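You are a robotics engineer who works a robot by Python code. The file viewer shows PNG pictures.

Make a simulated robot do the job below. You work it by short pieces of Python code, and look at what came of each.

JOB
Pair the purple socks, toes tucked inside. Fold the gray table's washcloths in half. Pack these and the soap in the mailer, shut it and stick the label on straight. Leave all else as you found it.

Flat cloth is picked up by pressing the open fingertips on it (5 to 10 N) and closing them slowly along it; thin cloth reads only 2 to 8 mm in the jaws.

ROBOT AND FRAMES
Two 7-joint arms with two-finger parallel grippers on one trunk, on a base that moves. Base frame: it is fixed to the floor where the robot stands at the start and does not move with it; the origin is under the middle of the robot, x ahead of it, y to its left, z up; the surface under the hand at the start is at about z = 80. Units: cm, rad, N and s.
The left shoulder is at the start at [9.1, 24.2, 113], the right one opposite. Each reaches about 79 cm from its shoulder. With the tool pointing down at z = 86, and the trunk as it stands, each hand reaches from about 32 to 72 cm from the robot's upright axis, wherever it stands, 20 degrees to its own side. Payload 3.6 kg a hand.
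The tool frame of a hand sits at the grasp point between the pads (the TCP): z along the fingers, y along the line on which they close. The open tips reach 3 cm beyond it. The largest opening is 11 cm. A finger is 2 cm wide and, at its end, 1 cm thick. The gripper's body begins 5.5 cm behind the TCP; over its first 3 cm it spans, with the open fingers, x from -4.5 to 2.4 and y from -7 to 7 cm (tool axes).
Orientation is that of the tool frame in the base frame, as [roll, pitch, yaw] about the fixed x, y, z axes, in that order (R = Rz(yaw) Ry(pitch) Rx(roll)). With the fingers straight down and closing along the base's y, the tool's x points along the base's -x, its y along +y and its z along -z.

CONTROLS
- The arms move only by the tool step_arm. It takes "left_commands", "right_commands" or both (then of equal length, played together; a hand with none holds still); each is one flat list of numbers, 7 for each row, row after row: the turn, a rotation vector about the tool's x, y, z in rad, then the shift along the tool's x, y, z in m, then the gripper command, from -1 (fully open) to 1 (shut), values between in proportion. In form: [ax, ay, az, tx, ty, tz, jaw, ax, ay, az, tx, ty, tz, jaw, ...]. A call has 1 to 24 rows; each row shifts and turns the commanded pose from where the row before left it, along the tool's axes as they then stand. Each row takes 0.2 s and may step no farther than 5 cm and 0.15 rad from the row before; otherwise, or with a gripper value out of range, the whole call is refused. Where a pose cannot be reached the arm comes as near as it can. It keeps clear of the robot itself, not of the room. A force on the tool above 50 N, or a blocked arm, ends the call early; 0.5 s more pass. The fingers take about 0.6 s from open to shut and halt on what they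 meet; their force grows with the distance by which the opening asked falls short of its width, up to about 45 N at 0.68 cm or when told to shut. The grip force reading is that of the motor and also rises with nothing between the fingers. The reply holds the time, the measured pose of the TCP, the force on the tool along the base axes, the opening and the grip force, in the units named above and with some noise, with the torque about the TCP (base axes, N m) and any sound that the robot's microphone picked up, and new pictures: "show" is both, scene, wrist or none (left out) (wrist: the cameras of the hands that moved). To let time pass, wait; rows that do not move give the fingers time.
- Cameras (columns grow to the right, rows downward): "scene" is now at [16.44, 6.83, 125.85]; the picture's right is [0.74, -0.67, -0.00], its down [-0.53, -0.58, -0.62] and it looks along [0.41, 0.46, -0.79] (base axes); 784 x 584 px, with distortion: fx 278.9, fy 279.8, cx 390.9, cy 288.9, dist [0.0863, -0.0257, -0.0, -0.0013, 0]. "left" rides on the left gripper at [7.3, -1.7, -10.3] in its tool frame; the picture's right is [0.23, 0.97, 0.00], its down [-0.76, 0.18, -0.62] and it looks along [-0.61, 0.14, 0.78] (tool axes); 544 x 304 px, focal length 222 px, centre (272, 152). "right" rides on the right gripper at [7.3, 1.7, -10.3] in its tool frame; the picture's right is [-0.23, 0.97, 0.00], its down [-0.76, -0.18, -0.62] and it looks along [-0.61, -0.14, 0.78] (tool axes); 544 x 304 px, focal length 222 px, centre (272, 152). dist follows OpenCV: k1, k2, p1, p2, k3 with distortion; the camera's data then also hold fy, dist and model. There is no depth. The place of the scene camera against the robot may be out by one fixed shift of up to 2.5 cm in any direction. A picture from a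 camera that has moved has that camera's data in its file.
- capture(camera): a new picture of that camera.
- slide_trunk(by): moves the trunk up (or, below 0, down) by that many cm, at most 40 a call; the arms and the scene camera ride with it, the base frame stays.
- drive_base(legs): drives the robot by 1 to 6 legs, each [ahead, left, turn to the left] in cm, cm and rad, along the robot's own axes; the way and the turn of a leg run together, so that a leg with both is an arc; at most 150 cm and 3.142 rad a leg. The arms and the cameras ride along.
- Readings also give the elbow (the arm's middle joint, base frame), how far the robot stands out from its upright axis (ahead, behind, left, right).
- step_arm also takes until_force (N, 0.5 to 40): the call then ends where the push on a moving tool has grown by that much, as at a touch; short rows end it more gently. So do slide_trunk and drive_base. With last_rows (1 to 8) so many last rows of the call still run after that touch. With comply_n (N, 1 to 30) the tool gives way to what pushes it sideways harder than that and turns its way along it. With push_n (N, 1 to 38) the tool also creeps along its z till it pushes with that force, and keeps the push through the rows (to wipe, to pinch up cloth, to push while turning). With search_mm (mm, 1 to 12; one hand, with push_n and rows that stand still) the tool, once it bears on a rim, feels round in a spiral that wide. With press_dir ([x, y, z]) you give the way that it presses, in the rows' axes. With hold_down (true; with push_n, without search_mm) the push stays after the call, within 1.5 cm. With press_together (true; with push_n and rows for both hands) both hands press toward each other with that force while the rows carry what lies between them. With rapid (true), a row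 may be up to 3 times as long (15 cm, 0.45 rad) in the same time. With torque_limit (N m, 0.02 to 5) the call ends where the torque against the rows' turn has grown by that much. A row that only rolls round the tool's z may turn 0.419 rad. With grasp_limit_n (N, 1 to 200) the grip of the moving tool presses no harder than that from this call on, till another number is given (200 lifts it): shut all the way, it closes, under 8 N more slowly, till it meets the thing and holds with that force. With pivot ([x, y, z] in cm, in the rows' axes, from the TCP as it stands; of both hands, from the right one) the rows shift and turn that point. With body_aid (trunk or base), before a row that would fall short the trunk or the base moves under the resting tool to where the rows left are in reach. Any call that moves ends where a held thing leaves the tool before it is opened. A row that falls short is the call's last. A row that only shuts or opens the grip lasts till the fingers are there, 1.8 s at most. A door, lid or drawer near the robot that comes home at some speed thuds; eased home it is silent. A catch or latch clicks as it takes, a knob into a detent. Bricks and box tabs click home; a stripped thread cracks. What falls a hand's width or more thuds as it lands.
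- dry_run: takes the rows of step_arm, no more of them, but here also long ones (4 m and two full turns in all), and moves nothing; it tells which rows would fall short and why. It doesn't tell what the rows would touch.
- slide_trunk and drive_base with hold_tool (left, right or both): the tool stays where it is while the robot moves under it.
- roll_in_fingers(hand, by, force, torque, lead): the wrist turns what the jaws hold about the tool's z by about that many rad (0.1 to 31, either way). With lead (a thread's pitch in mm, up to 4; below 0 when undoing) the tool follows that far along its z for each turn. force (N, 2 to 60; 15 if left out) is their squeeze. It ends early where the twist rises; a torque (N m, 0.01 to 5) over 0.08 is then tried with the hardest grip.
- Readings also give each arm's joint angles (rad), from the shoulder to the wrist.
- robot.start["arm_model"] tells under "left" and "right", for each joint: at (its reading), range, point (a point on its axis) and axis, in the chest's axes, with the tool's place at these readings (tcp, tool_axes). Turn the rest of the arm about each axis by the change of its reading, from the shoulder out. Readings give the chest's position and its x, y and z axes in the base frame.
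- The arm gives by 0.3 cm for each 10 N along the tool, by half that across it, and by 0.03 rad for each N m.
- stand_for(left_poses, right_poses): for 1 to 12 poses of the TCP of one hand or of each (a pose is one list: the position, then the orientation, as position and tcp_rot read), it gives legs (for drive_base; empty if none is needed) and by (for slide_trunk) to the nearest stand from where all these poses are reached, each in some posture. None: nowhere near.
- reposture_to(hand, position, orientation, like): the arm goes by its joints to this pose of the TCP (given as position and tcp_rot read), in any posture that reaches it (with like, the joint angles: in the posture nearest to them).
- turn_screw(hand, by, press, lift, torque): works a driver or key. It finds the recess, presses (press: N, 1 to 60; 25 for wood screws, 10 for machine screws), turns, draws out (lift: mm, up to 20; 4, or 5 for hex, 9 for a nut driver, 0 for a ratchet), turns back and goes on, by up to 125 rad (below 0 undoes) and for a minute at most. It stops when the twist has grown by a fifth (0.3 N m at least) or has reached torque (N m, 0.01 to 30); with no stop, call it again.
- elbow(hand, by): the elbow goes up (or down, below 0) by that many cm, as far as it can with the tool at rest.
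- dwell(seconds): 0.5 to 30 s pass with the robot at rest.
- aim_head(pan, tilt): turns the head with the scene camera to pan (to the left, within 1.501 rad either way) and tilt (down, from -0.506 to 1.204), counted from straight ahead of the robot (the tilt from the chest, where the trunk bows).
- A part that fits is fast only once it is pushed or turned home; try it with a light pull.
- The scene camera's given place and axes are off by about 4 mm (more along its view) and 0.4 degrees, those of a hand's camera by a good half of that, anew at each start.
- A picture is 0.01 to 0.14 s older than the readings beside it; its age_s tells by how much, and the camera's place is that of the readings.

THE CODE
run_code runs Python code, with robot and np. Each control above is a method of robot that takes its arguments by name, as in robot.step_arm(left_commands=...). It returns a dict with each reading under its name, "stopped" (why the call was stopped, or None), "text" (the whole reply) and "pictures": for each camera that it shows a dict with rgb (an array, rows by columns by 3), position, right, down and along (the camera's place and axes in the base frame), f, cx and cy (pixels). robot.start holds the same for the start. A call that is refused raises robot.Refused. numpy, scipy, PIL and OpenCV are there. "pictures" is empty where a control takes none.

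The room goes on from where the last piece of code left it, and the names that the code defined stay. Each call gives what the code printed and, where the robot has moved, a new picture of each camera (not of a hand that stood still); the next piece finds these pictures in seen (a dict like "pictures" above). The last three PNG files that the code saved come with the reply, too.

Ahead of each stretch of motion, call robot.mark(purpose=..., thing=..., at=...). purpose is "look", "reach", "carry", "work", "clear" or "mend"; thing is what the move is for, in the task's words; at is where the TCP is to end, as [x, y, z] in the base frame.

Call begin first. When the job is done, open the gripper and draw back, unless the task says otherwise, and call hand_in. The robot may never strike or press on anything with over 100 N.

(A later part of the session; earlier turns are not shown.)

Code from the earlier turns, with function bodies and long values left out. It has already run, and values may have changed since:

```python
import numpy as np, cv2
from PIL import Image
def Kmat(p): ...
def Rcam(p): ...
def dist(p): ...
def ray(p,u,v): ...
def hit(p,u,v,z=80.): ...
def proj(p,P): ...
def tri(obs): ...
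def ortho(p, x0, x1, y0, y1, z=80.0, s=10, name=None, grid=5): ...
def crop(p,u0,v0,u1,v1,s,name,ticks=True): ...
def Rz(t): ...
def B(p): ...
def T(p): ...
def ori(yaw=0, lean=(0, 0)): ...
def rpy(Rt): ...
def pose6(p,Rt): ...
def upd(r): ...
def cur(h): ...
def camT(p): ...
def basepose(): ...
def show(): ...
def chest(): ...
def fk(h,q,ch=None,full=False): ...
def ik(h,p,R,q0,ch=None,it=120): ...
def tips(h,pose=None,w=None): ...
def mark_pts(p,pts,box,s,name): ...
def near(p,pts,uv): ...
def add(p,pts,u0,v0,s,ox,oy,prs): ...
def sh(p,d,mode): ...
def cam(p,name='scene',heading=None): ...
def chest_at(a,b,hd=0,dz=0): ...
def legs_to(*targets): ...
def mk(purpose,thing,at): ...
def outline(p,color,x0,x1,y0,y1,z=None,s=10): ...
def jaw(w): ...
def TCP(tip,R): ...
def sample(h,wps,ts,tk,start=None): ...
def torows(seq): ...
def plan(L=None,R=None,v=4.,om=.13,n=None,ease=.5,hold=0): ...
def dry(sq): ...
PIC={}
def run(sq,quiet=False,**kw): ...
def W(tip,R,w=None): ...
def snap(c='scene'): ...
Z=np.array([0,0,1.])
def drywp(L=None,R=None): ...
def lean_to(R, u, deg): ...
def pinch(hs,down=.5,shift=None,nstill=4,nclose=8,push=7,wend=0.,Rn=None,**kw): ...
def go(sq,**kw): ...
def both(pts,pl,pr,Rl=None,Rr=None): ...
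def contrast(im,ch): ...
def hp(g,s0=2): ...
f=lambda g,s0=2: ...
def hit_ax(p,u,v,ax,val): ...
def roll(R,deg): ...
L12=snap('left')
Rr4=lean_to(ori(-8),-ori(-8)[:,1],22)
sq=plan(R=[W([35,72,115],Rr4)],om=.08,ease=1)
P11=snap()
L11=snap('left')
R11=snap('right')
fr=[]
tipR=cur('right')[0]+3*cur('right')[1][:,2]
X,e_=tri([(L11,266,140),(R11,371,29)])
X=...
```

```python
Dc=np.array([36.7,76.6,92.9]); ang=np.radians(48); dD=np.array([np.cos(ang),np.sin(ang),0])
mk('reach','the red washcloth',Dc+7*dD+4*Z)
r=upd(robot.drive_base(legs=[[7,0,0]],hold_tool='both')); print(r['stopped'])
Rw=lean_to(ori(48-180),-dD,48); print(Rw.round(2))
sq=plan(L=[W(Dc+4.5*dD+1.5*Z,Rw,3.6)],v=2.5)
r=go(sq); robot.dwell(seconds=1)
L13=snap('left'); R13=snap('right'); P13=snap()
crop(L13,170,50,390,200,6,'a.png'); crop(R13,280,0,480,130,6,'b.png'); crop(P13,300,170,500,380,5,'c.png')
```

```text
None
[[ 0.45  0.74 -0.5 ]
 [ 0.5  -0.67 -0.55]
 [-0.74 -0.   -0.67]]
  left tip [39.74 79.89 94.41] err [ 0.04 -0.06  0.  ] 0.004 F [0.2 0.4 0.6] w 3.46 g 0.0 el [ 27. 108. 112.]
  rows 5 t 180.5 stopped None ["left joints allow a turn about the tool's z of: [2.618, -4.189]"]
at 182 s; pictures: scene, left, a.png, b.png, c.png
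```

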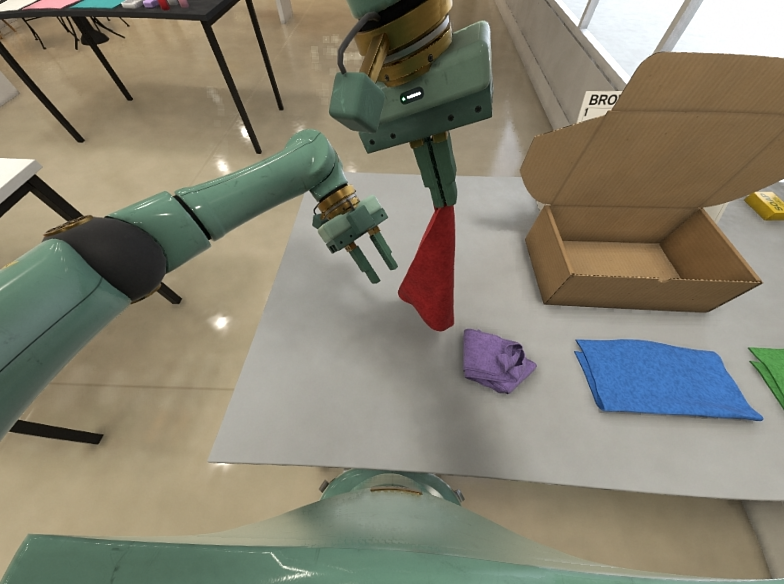

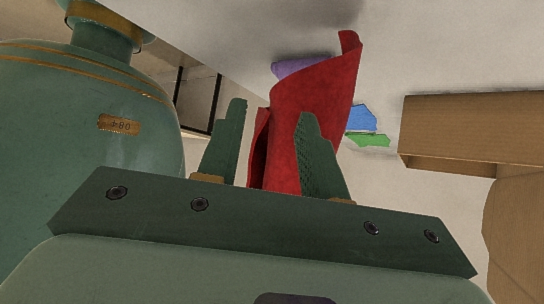

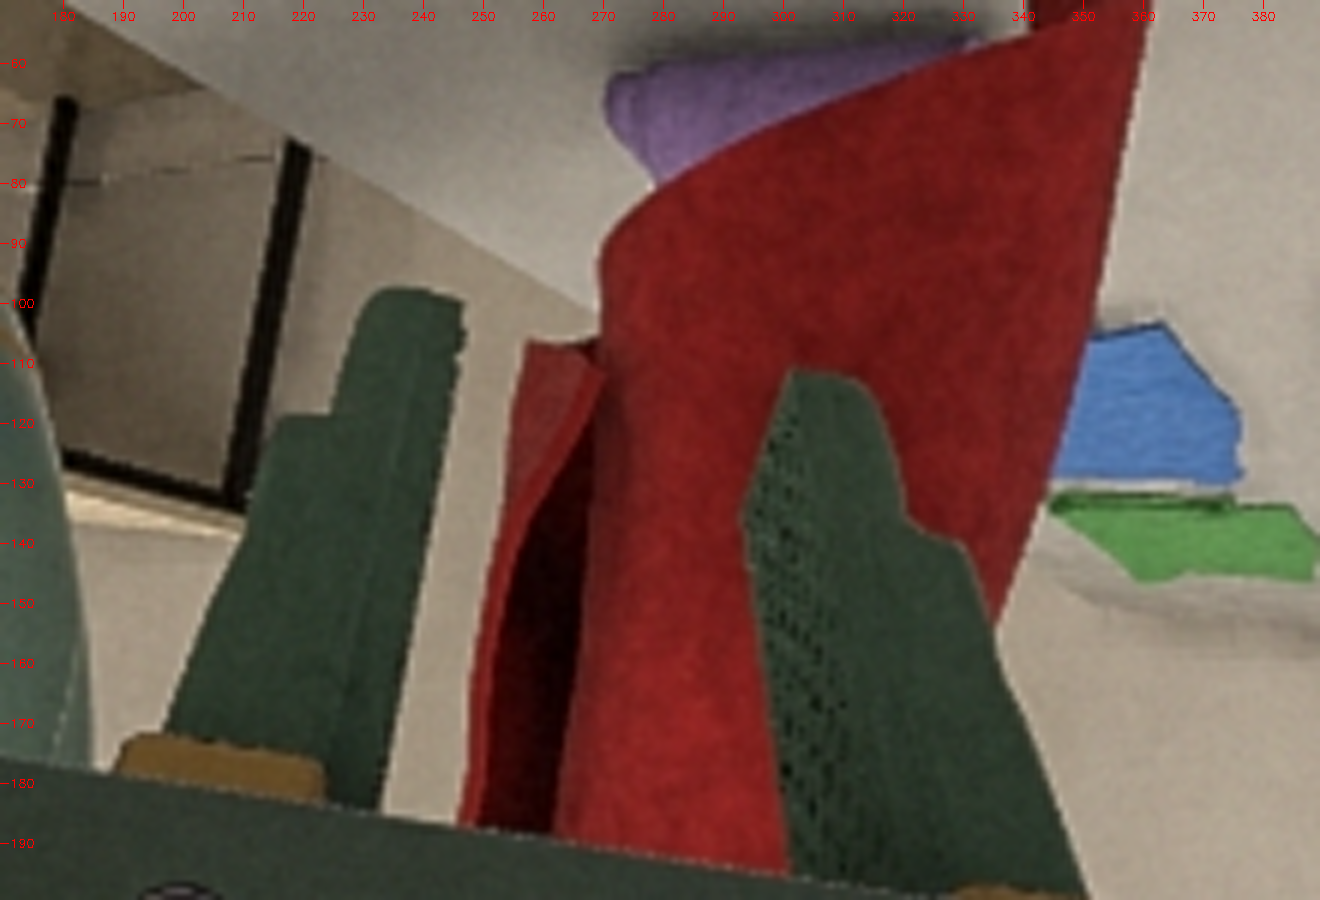

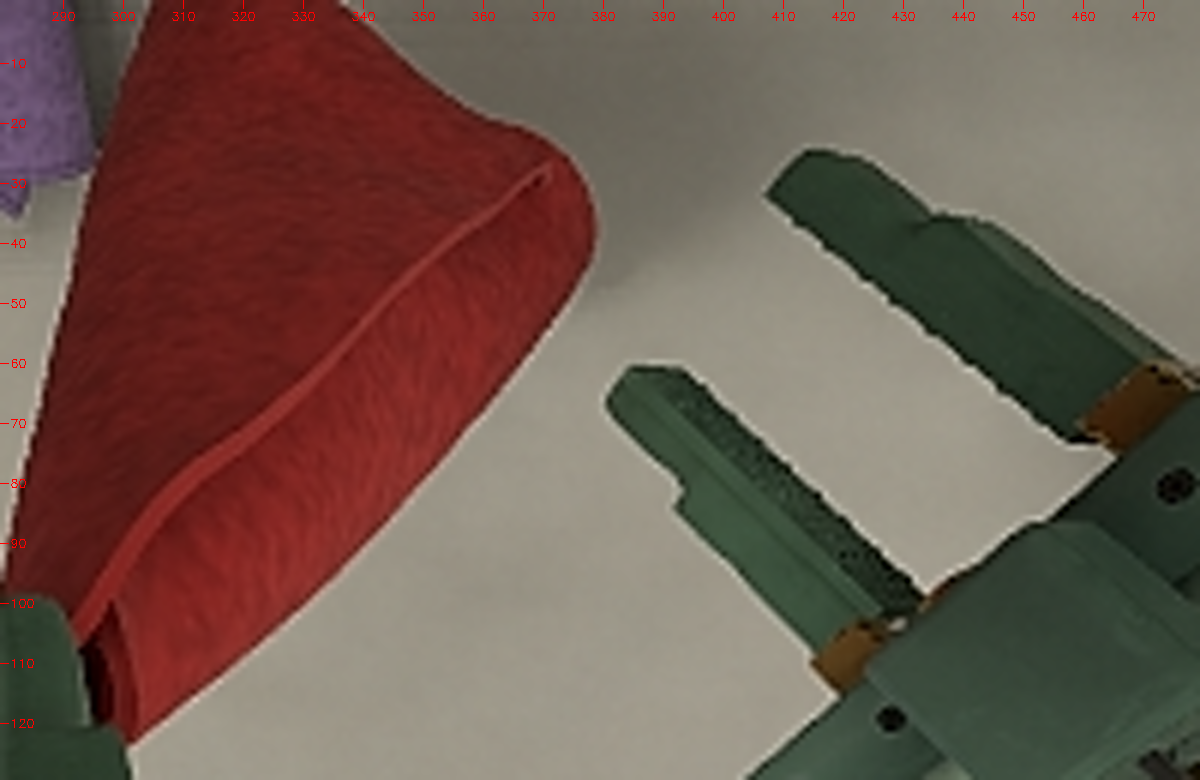

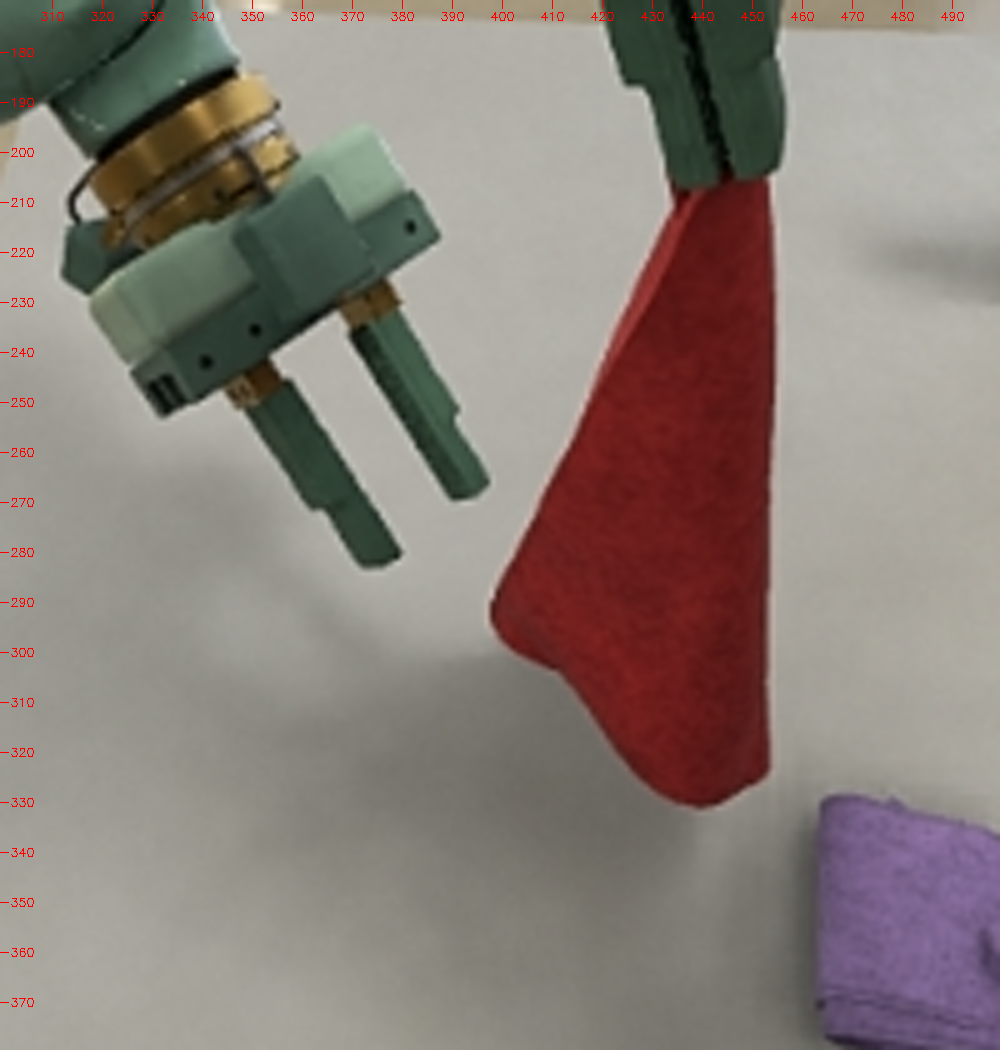

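```python
def epi(pa,uv,pb,poly,t0=12,t1=32):
    poly=np.array(poly,float); dense=np.vstack([np.linspace(a,b,60) for a,b in zip(poly[:-1],poly[1:])])
    ts=np.arange(t0,t1,.02); X=pa['position']+np.outer(ts,ray(pa,*uv)); q=proj(pb,X)
    d=np.linalg.norm(q[:,None]-dense[None],axis=2).min(1); i=d.argmin(); return X[i],d[i]
eR=[(372,27),(360,35),(350,43),(340,52),(330,62),(320,71),(310,79),(300,92)]
pl_,Rl_=cur('left'); tipL=pl_+3*Rl_[:,2]; nD=np.array([np.sin(ang),-np.cos(ang),0])
def loc(X): d=X-tipL; return np.array([d@-dD,d@nD,d[2]]).round(2)
for uv in[(270,111),(265,122),(259,133),(254,148),(251,165),(249,184)]:
    X,d=epi(L13,uv,R13,eR); print('edge',uv,X.round(2),round(d,1),loc(X))
for uv in[(270,95),(269,120),(267,140),(265,162),(262,186)]:
    print('fold',uv,[loc(L13['position']+ray(L13,*uv)*t).tolist() for t in(18,20,22)])
for uv in[(257,107),(254,130)]:
    print('flap',uv,[loc(L13['position']+ray(L13,*uv)*t).tolist() for t in(20,22,24)])
print('tips seen',[loc(L13['position']+ray(L13,*uv)*t).tolist() for uv,t in(((246,100),14.6),((301,111),15.1),((293,135),16))], proj(L13,tips('left')).round(0))
print(loc(L13['position']))
print(proj(R13,tips('left')).round(0))
```

```text
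edge (270, 111) [36.65 76.09 92.89] 0.1 [ 4.89  0.25 -1.52]
edge (265, 122) [36.41 76.22 93.95] 0.1 [ 4.95 -0.02 -0.45]
edge (259, 133) [36.12 76.42 95.03] 0.0 [ 5.   -0.37  0.62]
edge (254, 148) [35.85 76.41 96.42] 0.1 [ 5.19 -0.56  2.01]
edge (251, 165) [35.65 76.14 97.97] 0.1 [ 5.52 -0.53  3.56]
edge (249, 184) [35.48 75.73 99.72] 0.1 [ 5.93 -0.38  5.31]
fold (270, 95) [[2.28, -0.23, -2.1], [4.17, -0.07, -2.72], [6.06, 0.09, -3.34]]
fold (269, 120) [[2.75, 0.08, -0.24], [4.7, 0.28, -0.65], [6.64, 0.48, -1.07]]
fold (267, 140) [[3.0, 0.23, 1.35], [4.97, 0.45, 1.11], [6.95, 0.66, 0.87]]
fold (265, 162) [[3.11, 0.39, 3.12], [5.09, 0.63, 3.08], [7.08, 0.86, 3.04]]
fold (262, 186) [[3.03, 0.48, 5.05], [5.01, 0.73, 5.22], [6.99, 0.97, 5.4]]
flap (257, 107) [[4.57, -0.98, -1.55], [6.51, -0.9, -2.05], [8.44, -0.83, -2.55]]
flap (254, 130) [[4.98, -0.86, 0.45], [6.96, -0.77, 0.14], [8.93, -0.69, -0.17]]
tips seen [[-0.72, -1.94, -0.46], [-0.63, 1.73, -0.54], [0.64, 1.75, 0.93]] [[245. 123.]
 [250.  97.]
 [234.  93.]
 [231. 120.]
 [293. 132.]
 [302. 108.]
 [316. 111.]
 [306. 135.]]
[-14.77  -1.7    3.5 ]
[[408.  37.]
 [417.  38.]
 [424.  30.]
 [415.  28.]
 [387.  63.]
 [396.  64.]
 [391.  70.]
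 [381.  70.]]
at 182 s; pictures: none, as the robot has not moved
```

```python
def unloc(d,l,z): return tipL-d*dD+l*nD+z*Z
mk('reach','the red washcloth',TCP(unloc(6.8,-1.2,-1.2),Rw))
sq=plan(L=[W(unloc(1.5,-1.3,3.6),Rw,2.1),W(unloc(4.0,-1.4,4.0),Rw,2.1),W(unloc(7.0,-1.3,3.4),Rw,2.1)],v=.7,ease=.3)
r=go(sq)
L14=snap('left'); R14=snap('right'); P14=snap()
crop(L14,170,30,390,200,6,'a.png'); crop(R14,280,0,480,130,6,'b.png')
```

```text
left tip [34.05 75.62 97.76] err [-0.04  0.06 -0.05] 0.004 F [-0.1  0.3  0.2] w 2.16 g 0.0 el [ 26. 110. 112.]
  rows 14 t 184.7 stopped None ["left joints allow a turn about the tool's z of: [2.967, -4.189]"]
at 185 s; pictures: scene, left, a.png, b.png
```

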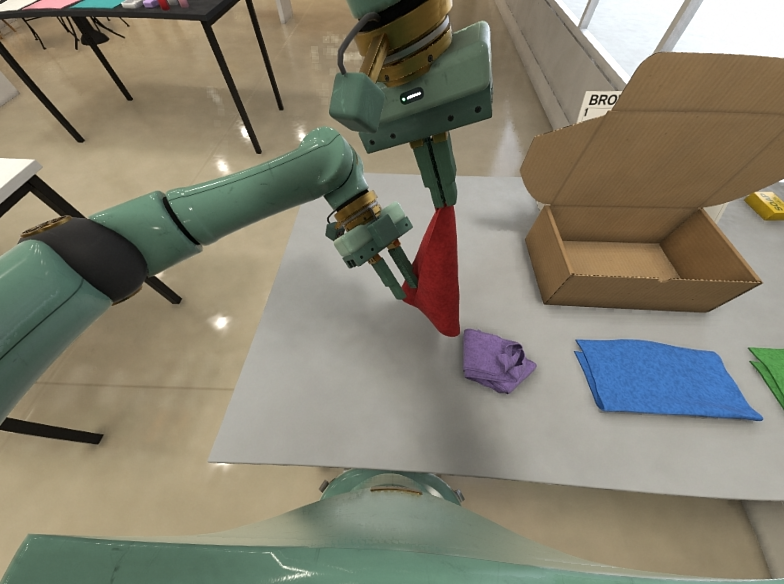

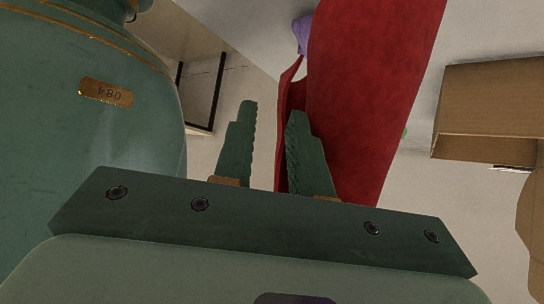

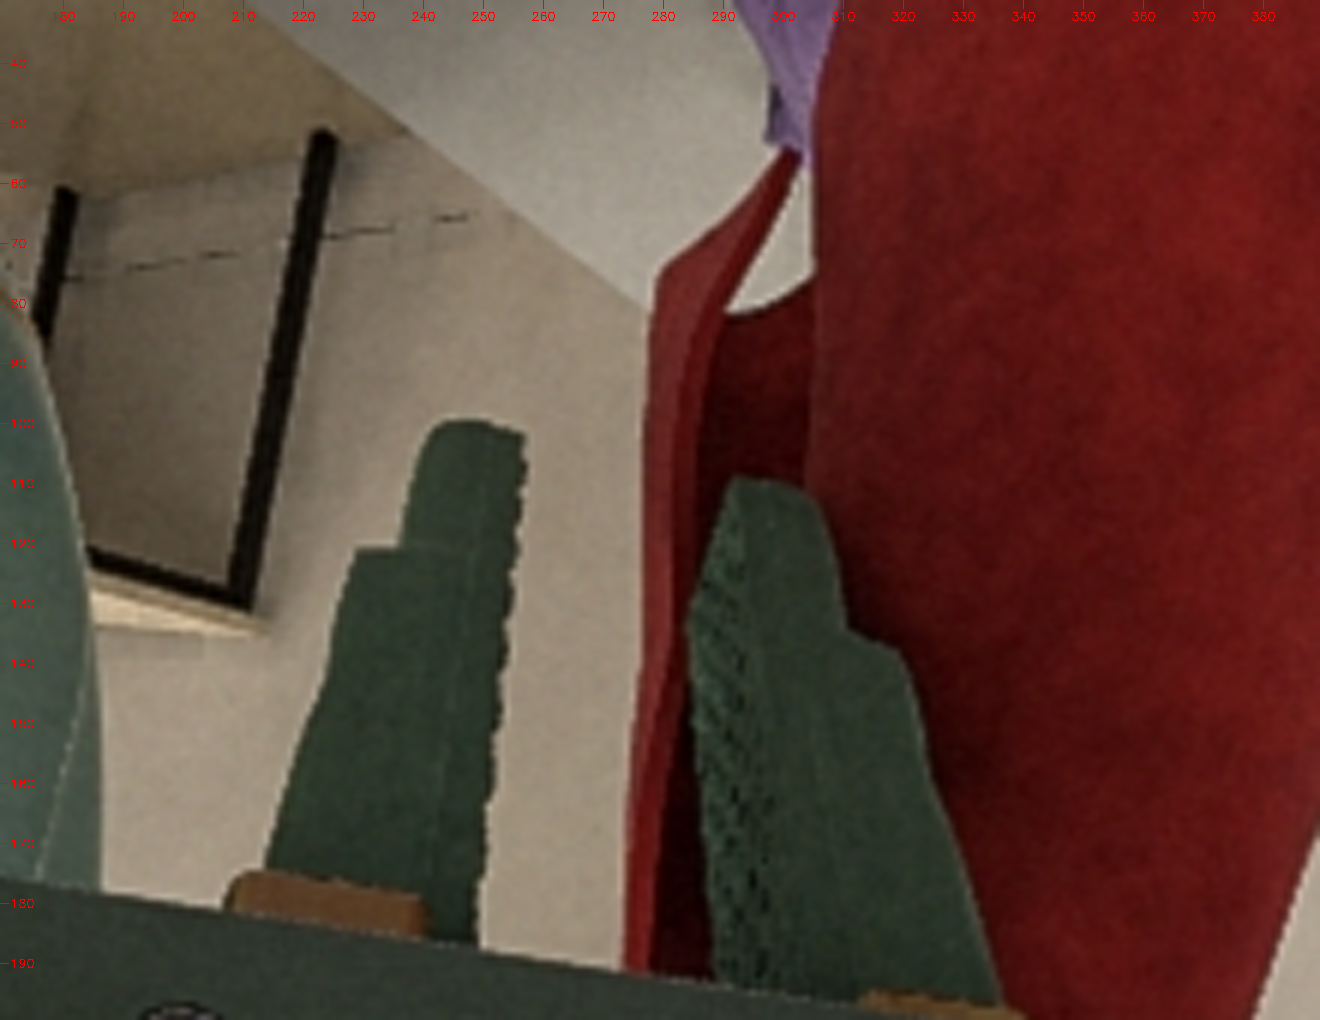

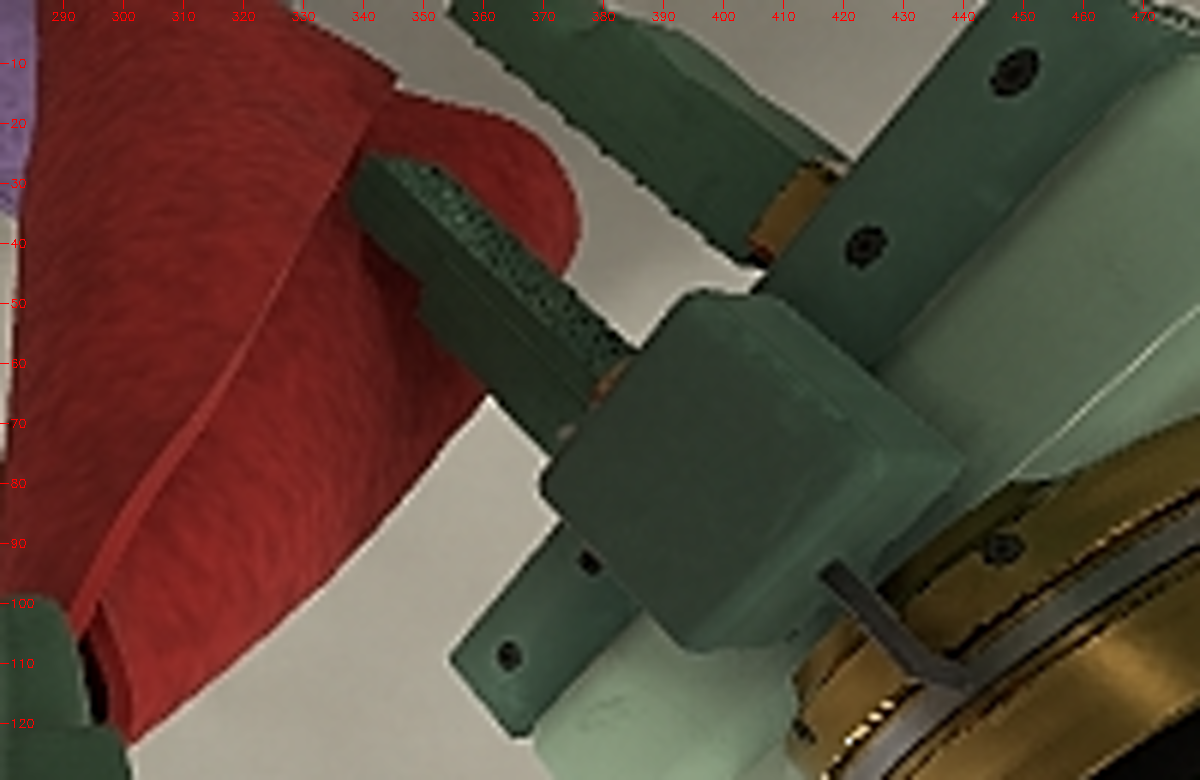

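```python
L14=snap('left'); R14=snap('right')
crop(L14,230,30,350,160,8,'a.png'); crop(R14,290,0,400,90,10,'b.png')
eR=[(345,12),(341,20),(335,31),(328,42),(320,57),(312,71)]
X,e_=tri([(L14,302,55),(R14,345,12)]); print(X.round(2),e_,loc(X))
for uv in[(296,68),(289,81),(285,100),(283,125),(279,160)]:
    X,d=epi(L14,uv,R14,eR,10,24); print('edge',uv,X.round(2),round(d,1),loc(X))
for uv in[(305,55),(305,80),(304,105)]:
    print('fold',uv,[loc(L14['position']+ray(L14,*uv)*t).tolist() for t in(14,16,18)])
for uv in[(280,73),(277,100)]:
    print('flap',uv,[loc(L14['position']+ray(L14,*uv)*t).tolist() for t in(17,19,21)])
```

```text
[34.09 73.64 92.31] [0.27742149092585733, 0.2774214909258554] [ 8.42 -0.01 -2.1 ]
edge (296, 68) [34.09 73.66 93.48] 0.1 [ 8.41 -0.03 -0.93]
edge (289, 81) [33.83 73.93 94.61] 0.1 [ 8.38 -0.4   0.2 ]
edge (285, 100) [33.81 73.99 96.12] 0.1 [ 8.34 -0.46  1.72]
edge (283, 125) [33.97 73.92 98.03] 0.0 [ 8.29 -0.3   3.62]
edge (279, 160) [ 34.11  73.86 100.64] 0.1 [ 8.25 -0.15  6.23]
fold (305, 55) [[4.21, -0.43, 0.23], [5.93, -0.06, -0.73], [7.65, 0.32, -1.68]]
fold (305, 80) [[4.73, -0.07, 1.44], [6.52, 0.36, 0.65], [8.31, 0.79, -0.13]]
fold (304, 105) [[5.16, 0.23, 2.79], [7.02, 0.71, 2.2], [8.87, 1.18, 1.61]]
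flap (280, 73) [[7.66, -1.27, 0.08], [9.48, -1.05, -0.73], [11.3, -0.84, -1.53]]
flap (277, 100) [[8.31, -1.06, 1.86], [10.2, -0.82, 1.26], [12.1, -0.59, 0.67]]
at 186 s; pictures: a.png, b.png
```

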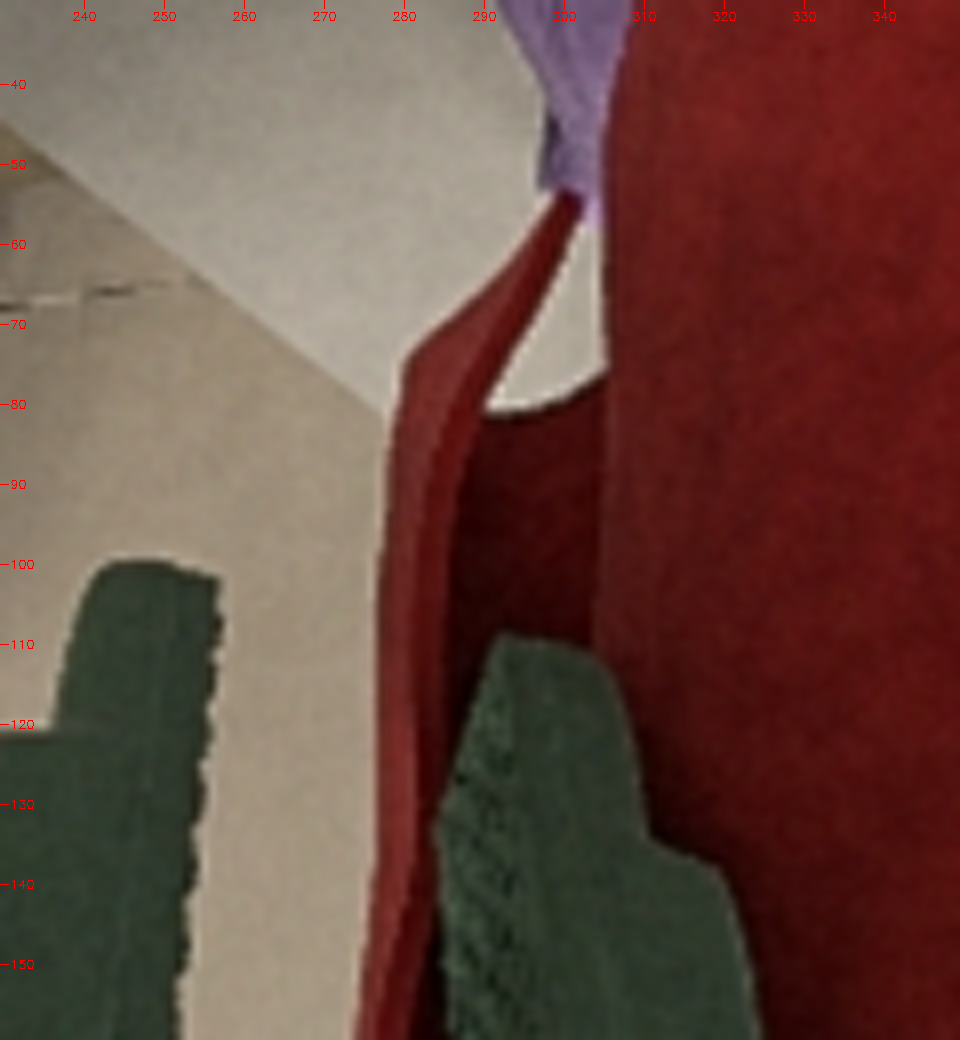

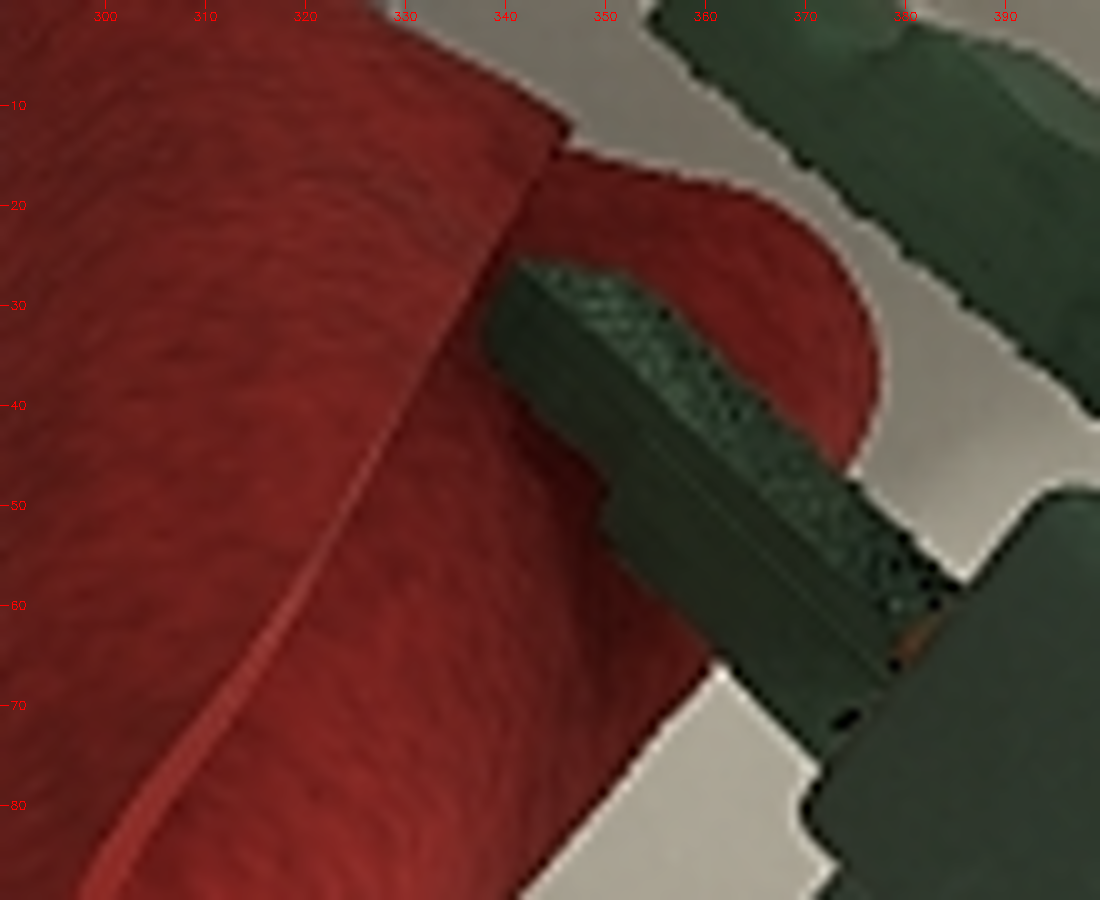

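```python
ang2=np.radians(68); d2=np.array([np.cos(ang2),np.sin(ang2),0]); n2=np.array([np.sin(ang2),-np.cos(ang2),0])
Rw2=lean_to(ori(68-180),-d2,48)
E1=np.array([33.85,73.95,95.0])
mk('reach','the red washcloth',TCP(E1-1.0*n2-1.5*d2-2*Z,Rw2))
sq=plan(L=[W(E1-1.0*n2+.2*d2+1.6*Z,lean_to(ori(60-180),-(d2+dD),48),2.6),W(E1-1.0*n2-1.5*d2-.2*Z,Rw2,2.6)],v=.7,om=.07,ease=.3)
r=go(sq)
L15=snap('left'); R15=snap('right')
crop(L15,210,40,370,200,7,'a.png'); crop(R15,280,0,420,100,8,'b.png'); crop(snap(),340,220,480,350,7,'c.png')
```

```text
left tip [32.34 72.95 94.89] err [-0.01  0.03  0.07] 0.008 F [0.2 0.  0.1] w 2.55 g 0.1 el [ 24. 113. 109.]
  rows 7 t 188.1 stopped None ["left joints allow a turn about the tool's z of: [2.618, -4.363]"]
at 189 s; pictures: scene, left, a.png, b.png, c.png
```

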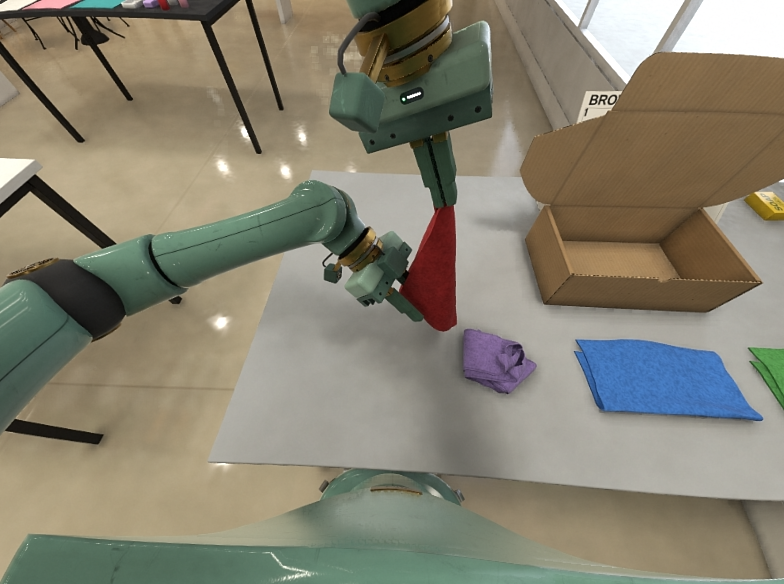

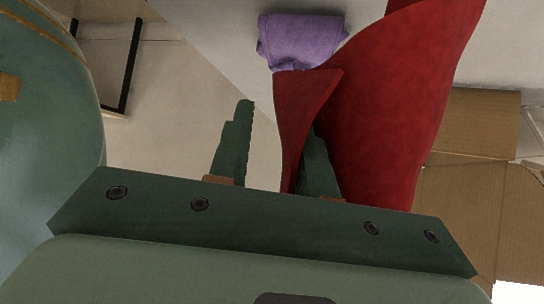

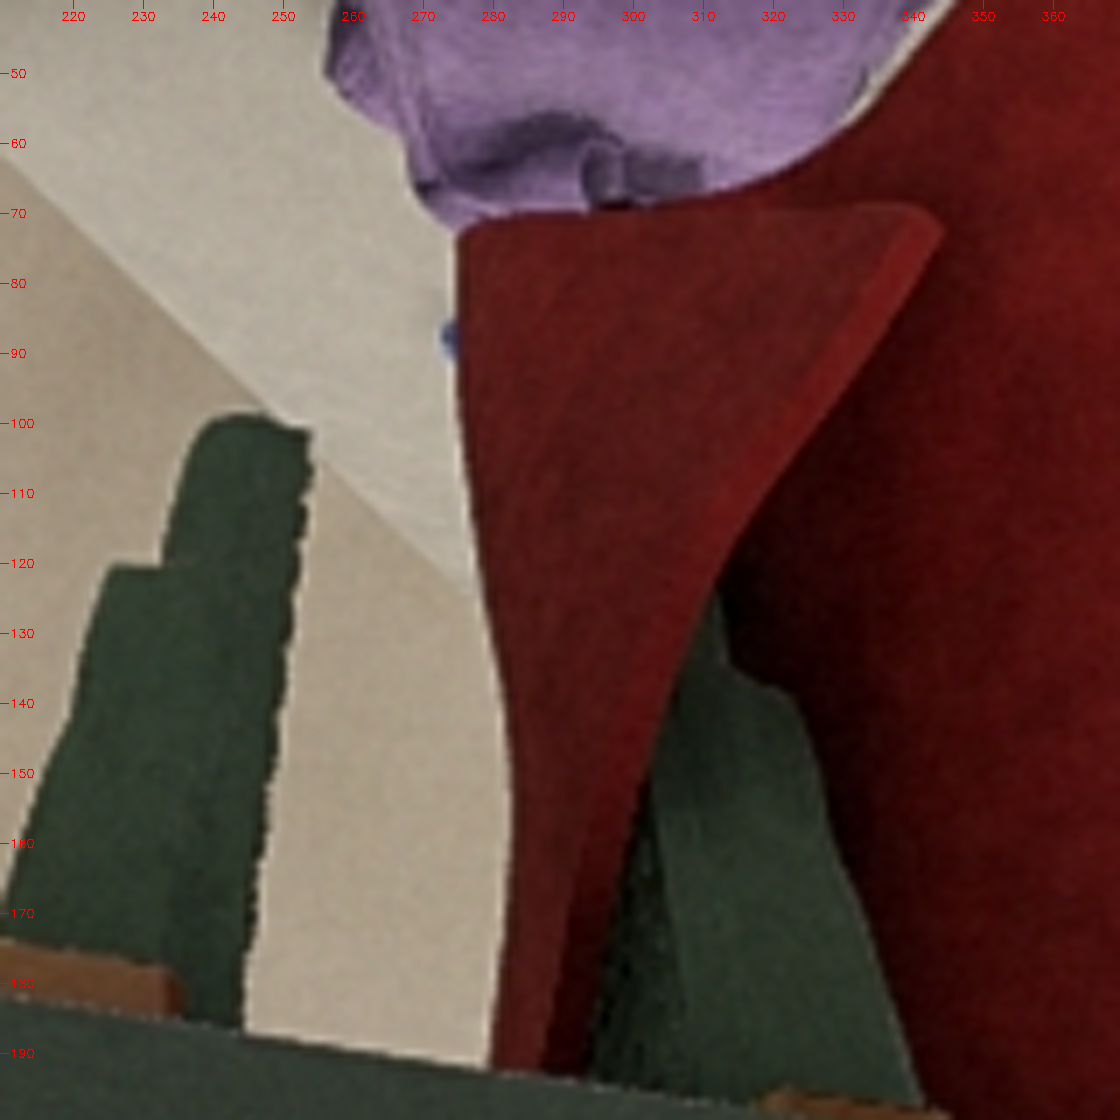

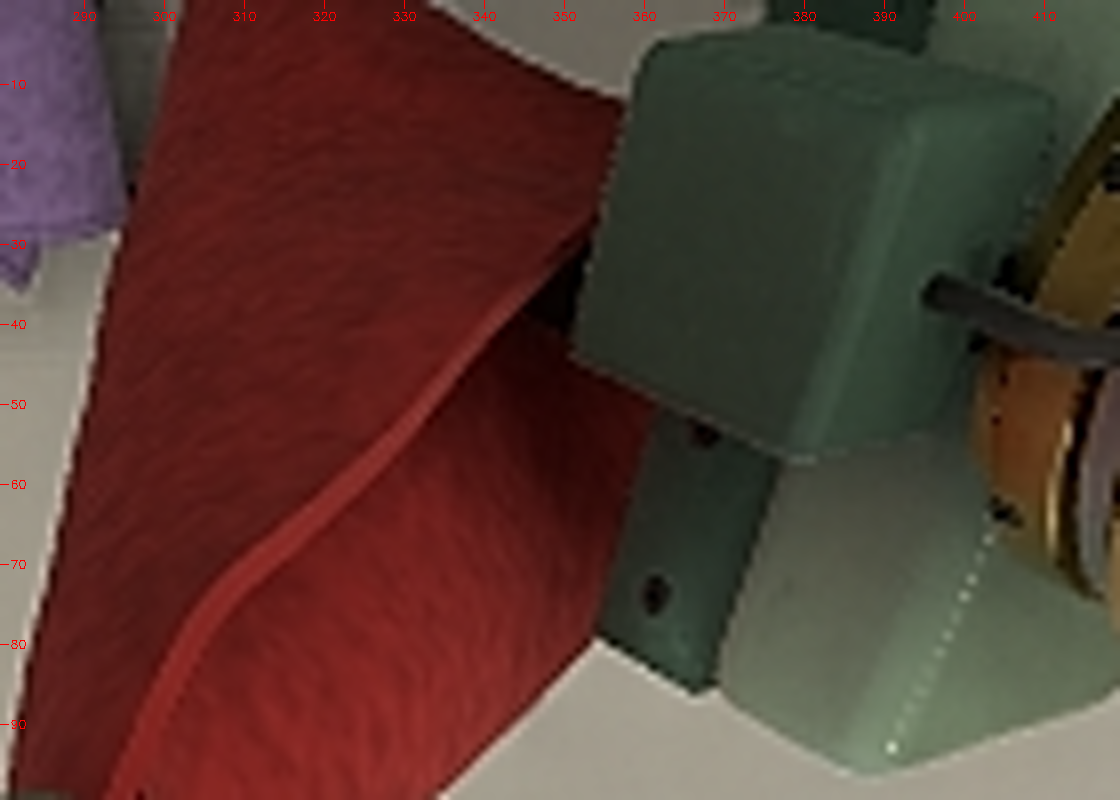

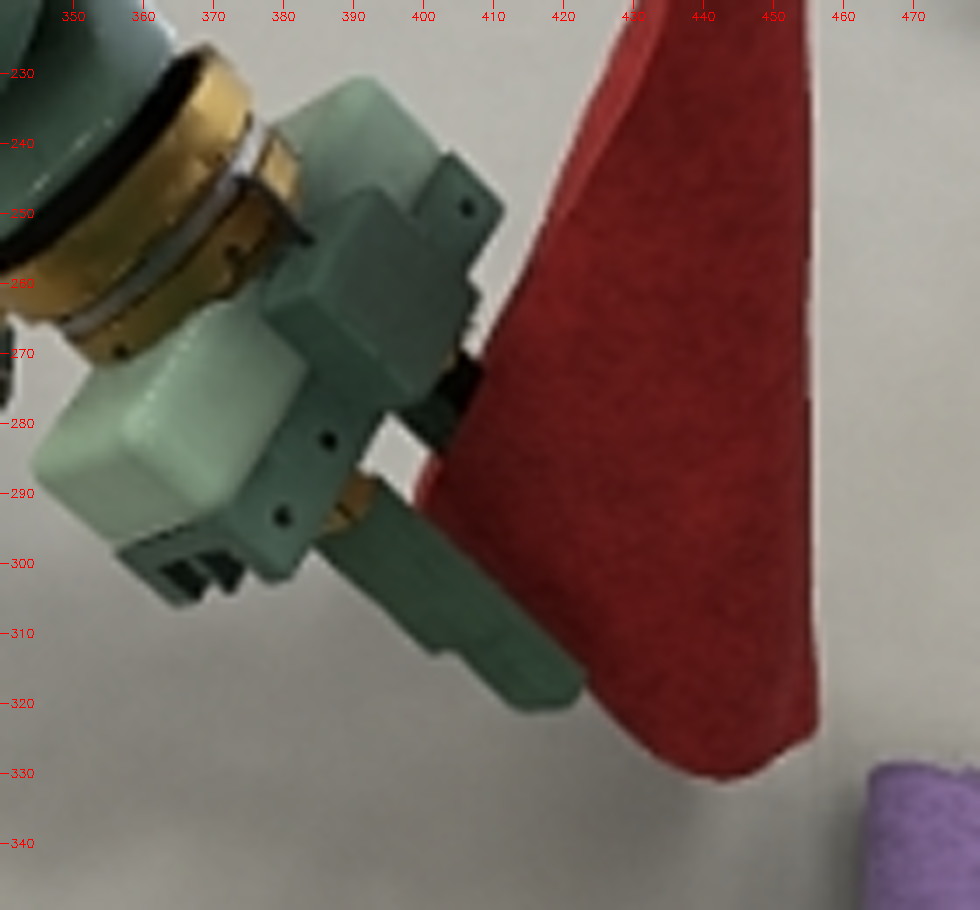

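```python
P15=PIC['scene']; pl_,Rl_=cur('left'); tipL=pl_+3*Rl_[:,2]
def loc2(X): d=X-tipL; return np.array([d@-d2,d@n2,d[2]]).round(2)
for t in np.arange(9,15,1.):
    X=L15['position']+ray(L15,343,71)*t; print(t,X.round(1),loc2(X),proj(P15,X).round(0),proj(R15,X).round(0),np.linalg.norm(X-tipR).round(1))
eP=[(399,292),(401,285),(408,272),(414,260),(419,250)]
eR=[(365,17),(353,27),(345,36),(335,48),(325,59)]
for uv in[(325,100),(311,125),(300,155),(291,188)]:
    X,d=epi(L15,uv,P15,eP,7,18); X2,dd=epi(L15,uv,R15,eR,7,18); print(uv,loc2(X),round(d,1),loc2(X2),round(dd,1))
```

```text
9.0 [36.4 79.1 94.5] [-7.26  1.44 -0.43] [[389. 288.]] [[393.  24.]] 21.8
10.0 [36.4 78.2 94. ] [-6.42  1.79 -0.86] [[394. 289.]] [[385.  26.]] 21.9
11.0 [36.4 77.3 93.6] [-5.59  2.14 -1.28] [[399. 291.]] [[376.  27.]] 22.1
12.0 [36.4 76.4 93.2] [-4.75  2.48 -1.71] [[403. 292.]] [[369.  29.]] 22.3
13.0 [36.4 75.5 92.8] [-3.92  2.83 -2.14] [[408. 294.]] [[361.  30.]] 22.6
14.0 [36.4 74.6 92.3] [-3.08  3.17 -2.57] [[413. 295.]] [[355.  31.]] 22.9
(325, 100) [-5.18  1.66  0.04] 0.1 [-2.69  2.53 -0.84] 0.0
(311, 125) [-4.95  1.27  1.25] 0.1 [-2.96  1.86  0.81] 0.0
(300, 155) [-4.72  1.05  2.68] 0.0 [-3.    1.51  2.56] 0.1
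(291, 188) [-4.32  0.98  4.29] 0.1 [-2.93  1.33  4.41] 0.1
at 189 s; pictures: none, as the robot has not moved
```

```python
tgt=tipL+2.4*d2+.6*n2-1.4*Z
mk('reach','the red washcloth',TCP(tgt,Rw2))
r=go(plan(L=[W(tgt,Rw2,2.6)],v=.6,ease=.5))
crop(snap('left'),210,40,370,200,7,'a.png'); crop(snap(),340,220,480,350,7,'c.png')
```

```text
left tip [33.78 74.91 93.39] err [-0.02 -0.04 -0.11] 0.004 F [-0.1  0.3  0.1] w 2.55 g 0.0 el [ 23. 114. 108.]
  rows 5 t 190.1 stopped None ["left joints allow a turn about the tool's z of: [2.618, -4.363]"]
at 191 s; pictures: scene, left, a.png, c.png
```

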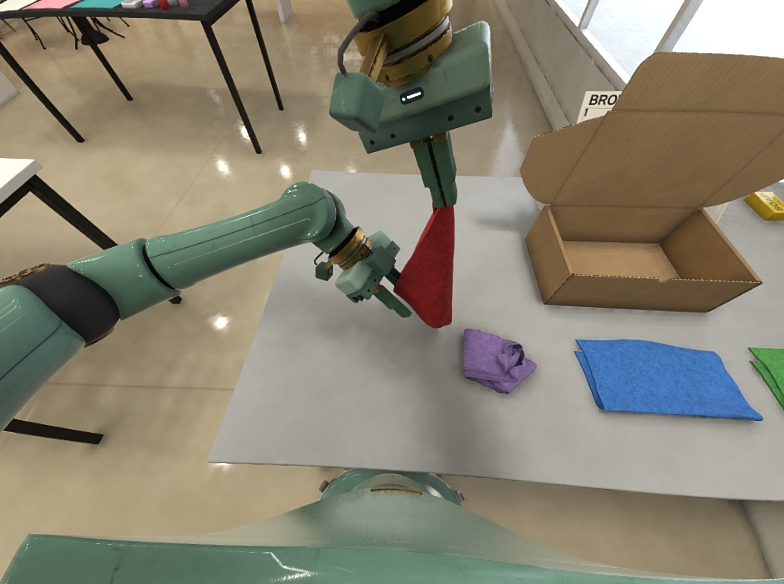

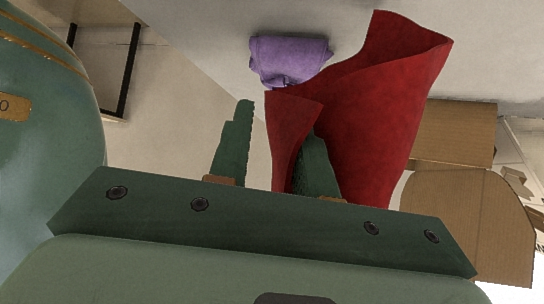

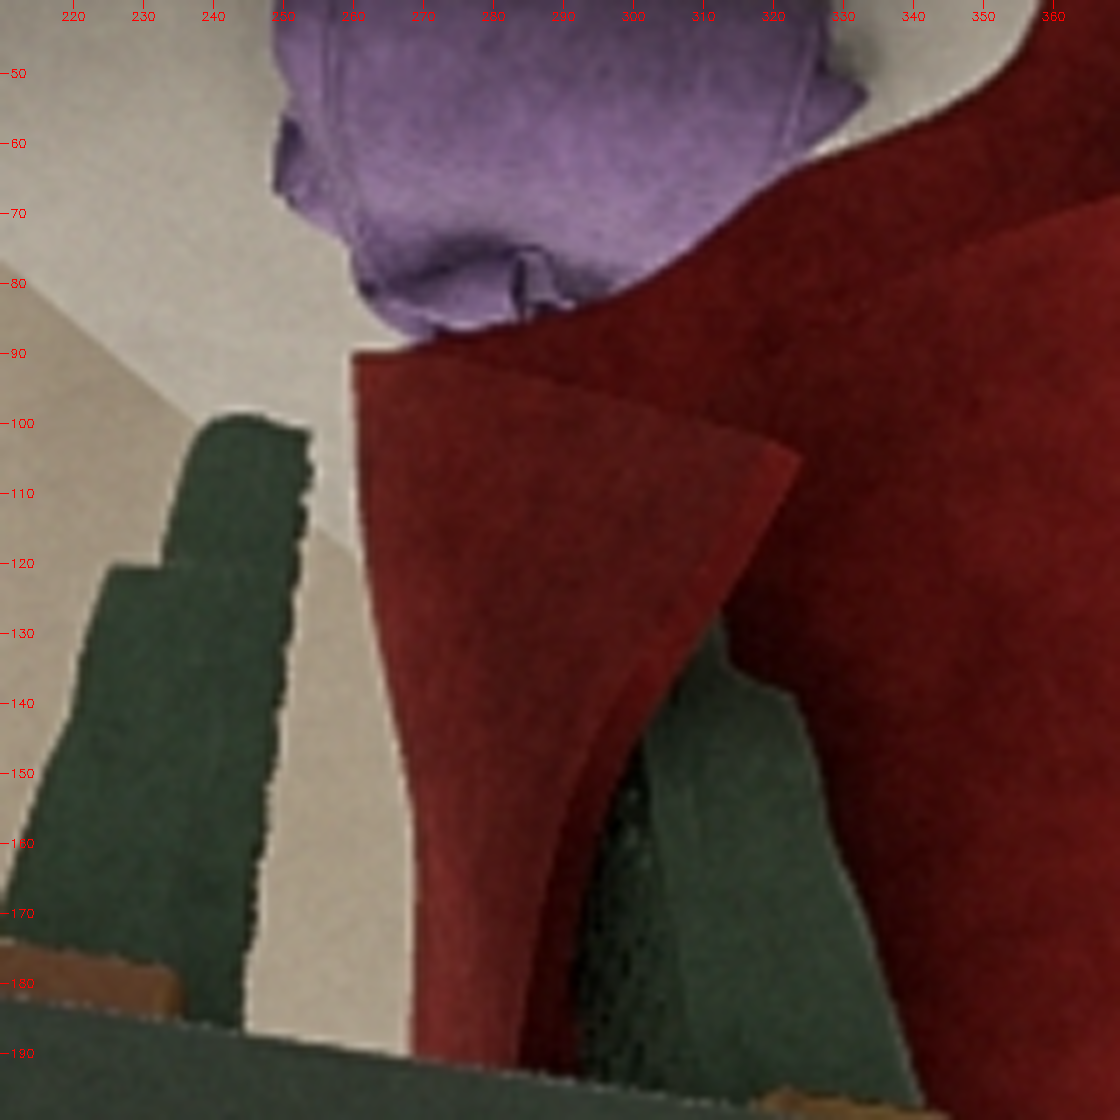

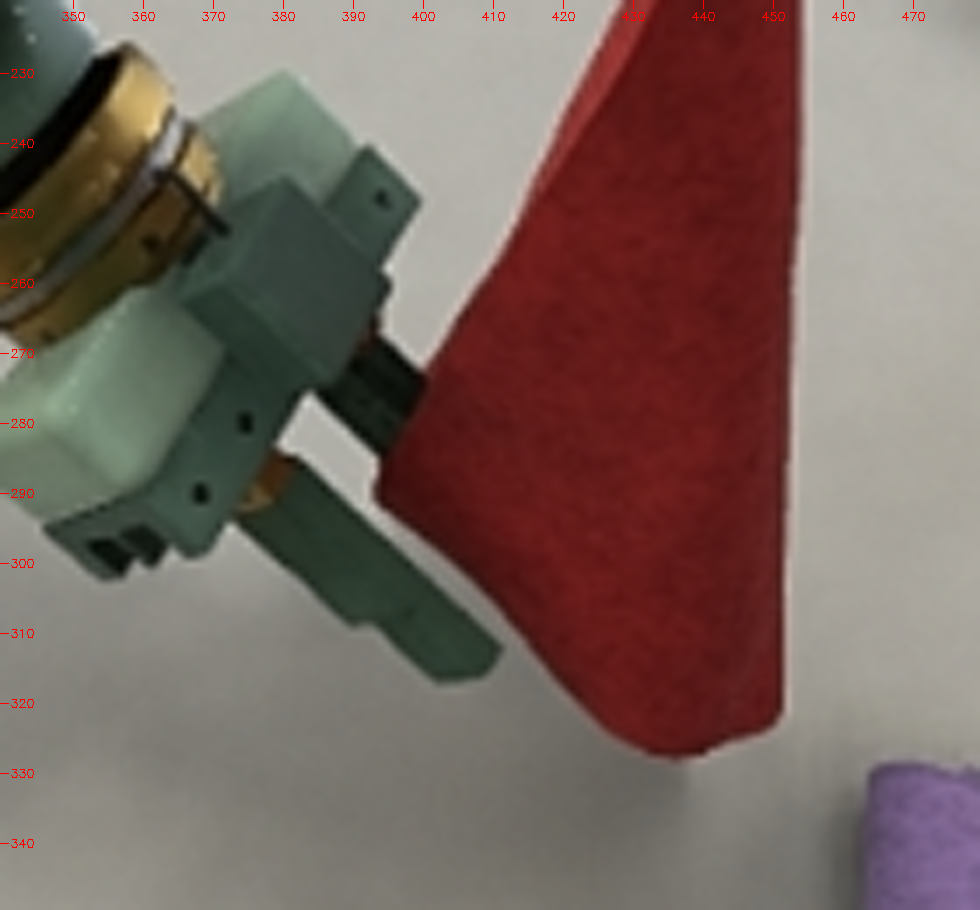

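```python
pl_,Rl_=cur('left'); tipL=pl_+3*Rl_[:,2]
X,e_=tri([(PIC['left'],324,105),(PIC['scene'],393,290)]); print(X.round(1),loc2(X),e_)
tgt=tipL+2.0*d2+.75*n2-.1*Z
mk('reach','the red washcloth',TCP(tgt,Rw2))
r=go(plan(L=[W(tgt,Rw2,2.6)],v=1.1,ease=0))
Lq=snap('left'); crop(Lq,210,40,370,200,7,'a.png')
r=go(plan(L=[W(tgt,Rw2,0)],n=5,hold=2,ease=0))
crop(snap('left'),210,40,370,200,7,'b.png'); crop(snap(),340,220,480,350,7,'c.png')
```

```text
[37.  78.3 93.3] [-4.38  1.72 -0.07] [0.2345219293200682, 0.23452192932006957]
  left tip [35.33 76.54 93.36] err [0.09 0.05 0.08] 0.007 F [0.1 0.4 0.4] w 2.55 g 0.0 el [ 23. 114. 109.]
  rows 2 t 191.3 stopped None ["left joints allow a turn about the tool's z of: [2.618, -4.363]"]
  left tip [35.16 76.4  93.29] err [-0.07 -0.07  0.  ] 0.003 F [-0.   0.3  0.1] w 0.23 g 44.8 el [ 23. 114. 109.]
  rows 7 t 193.5 stopped None ["left joints allow a turn about the tool's z of: [2.443, -4.363]"]
at 194 s; pictures: scene, left, a.png, b.png, c.png
```

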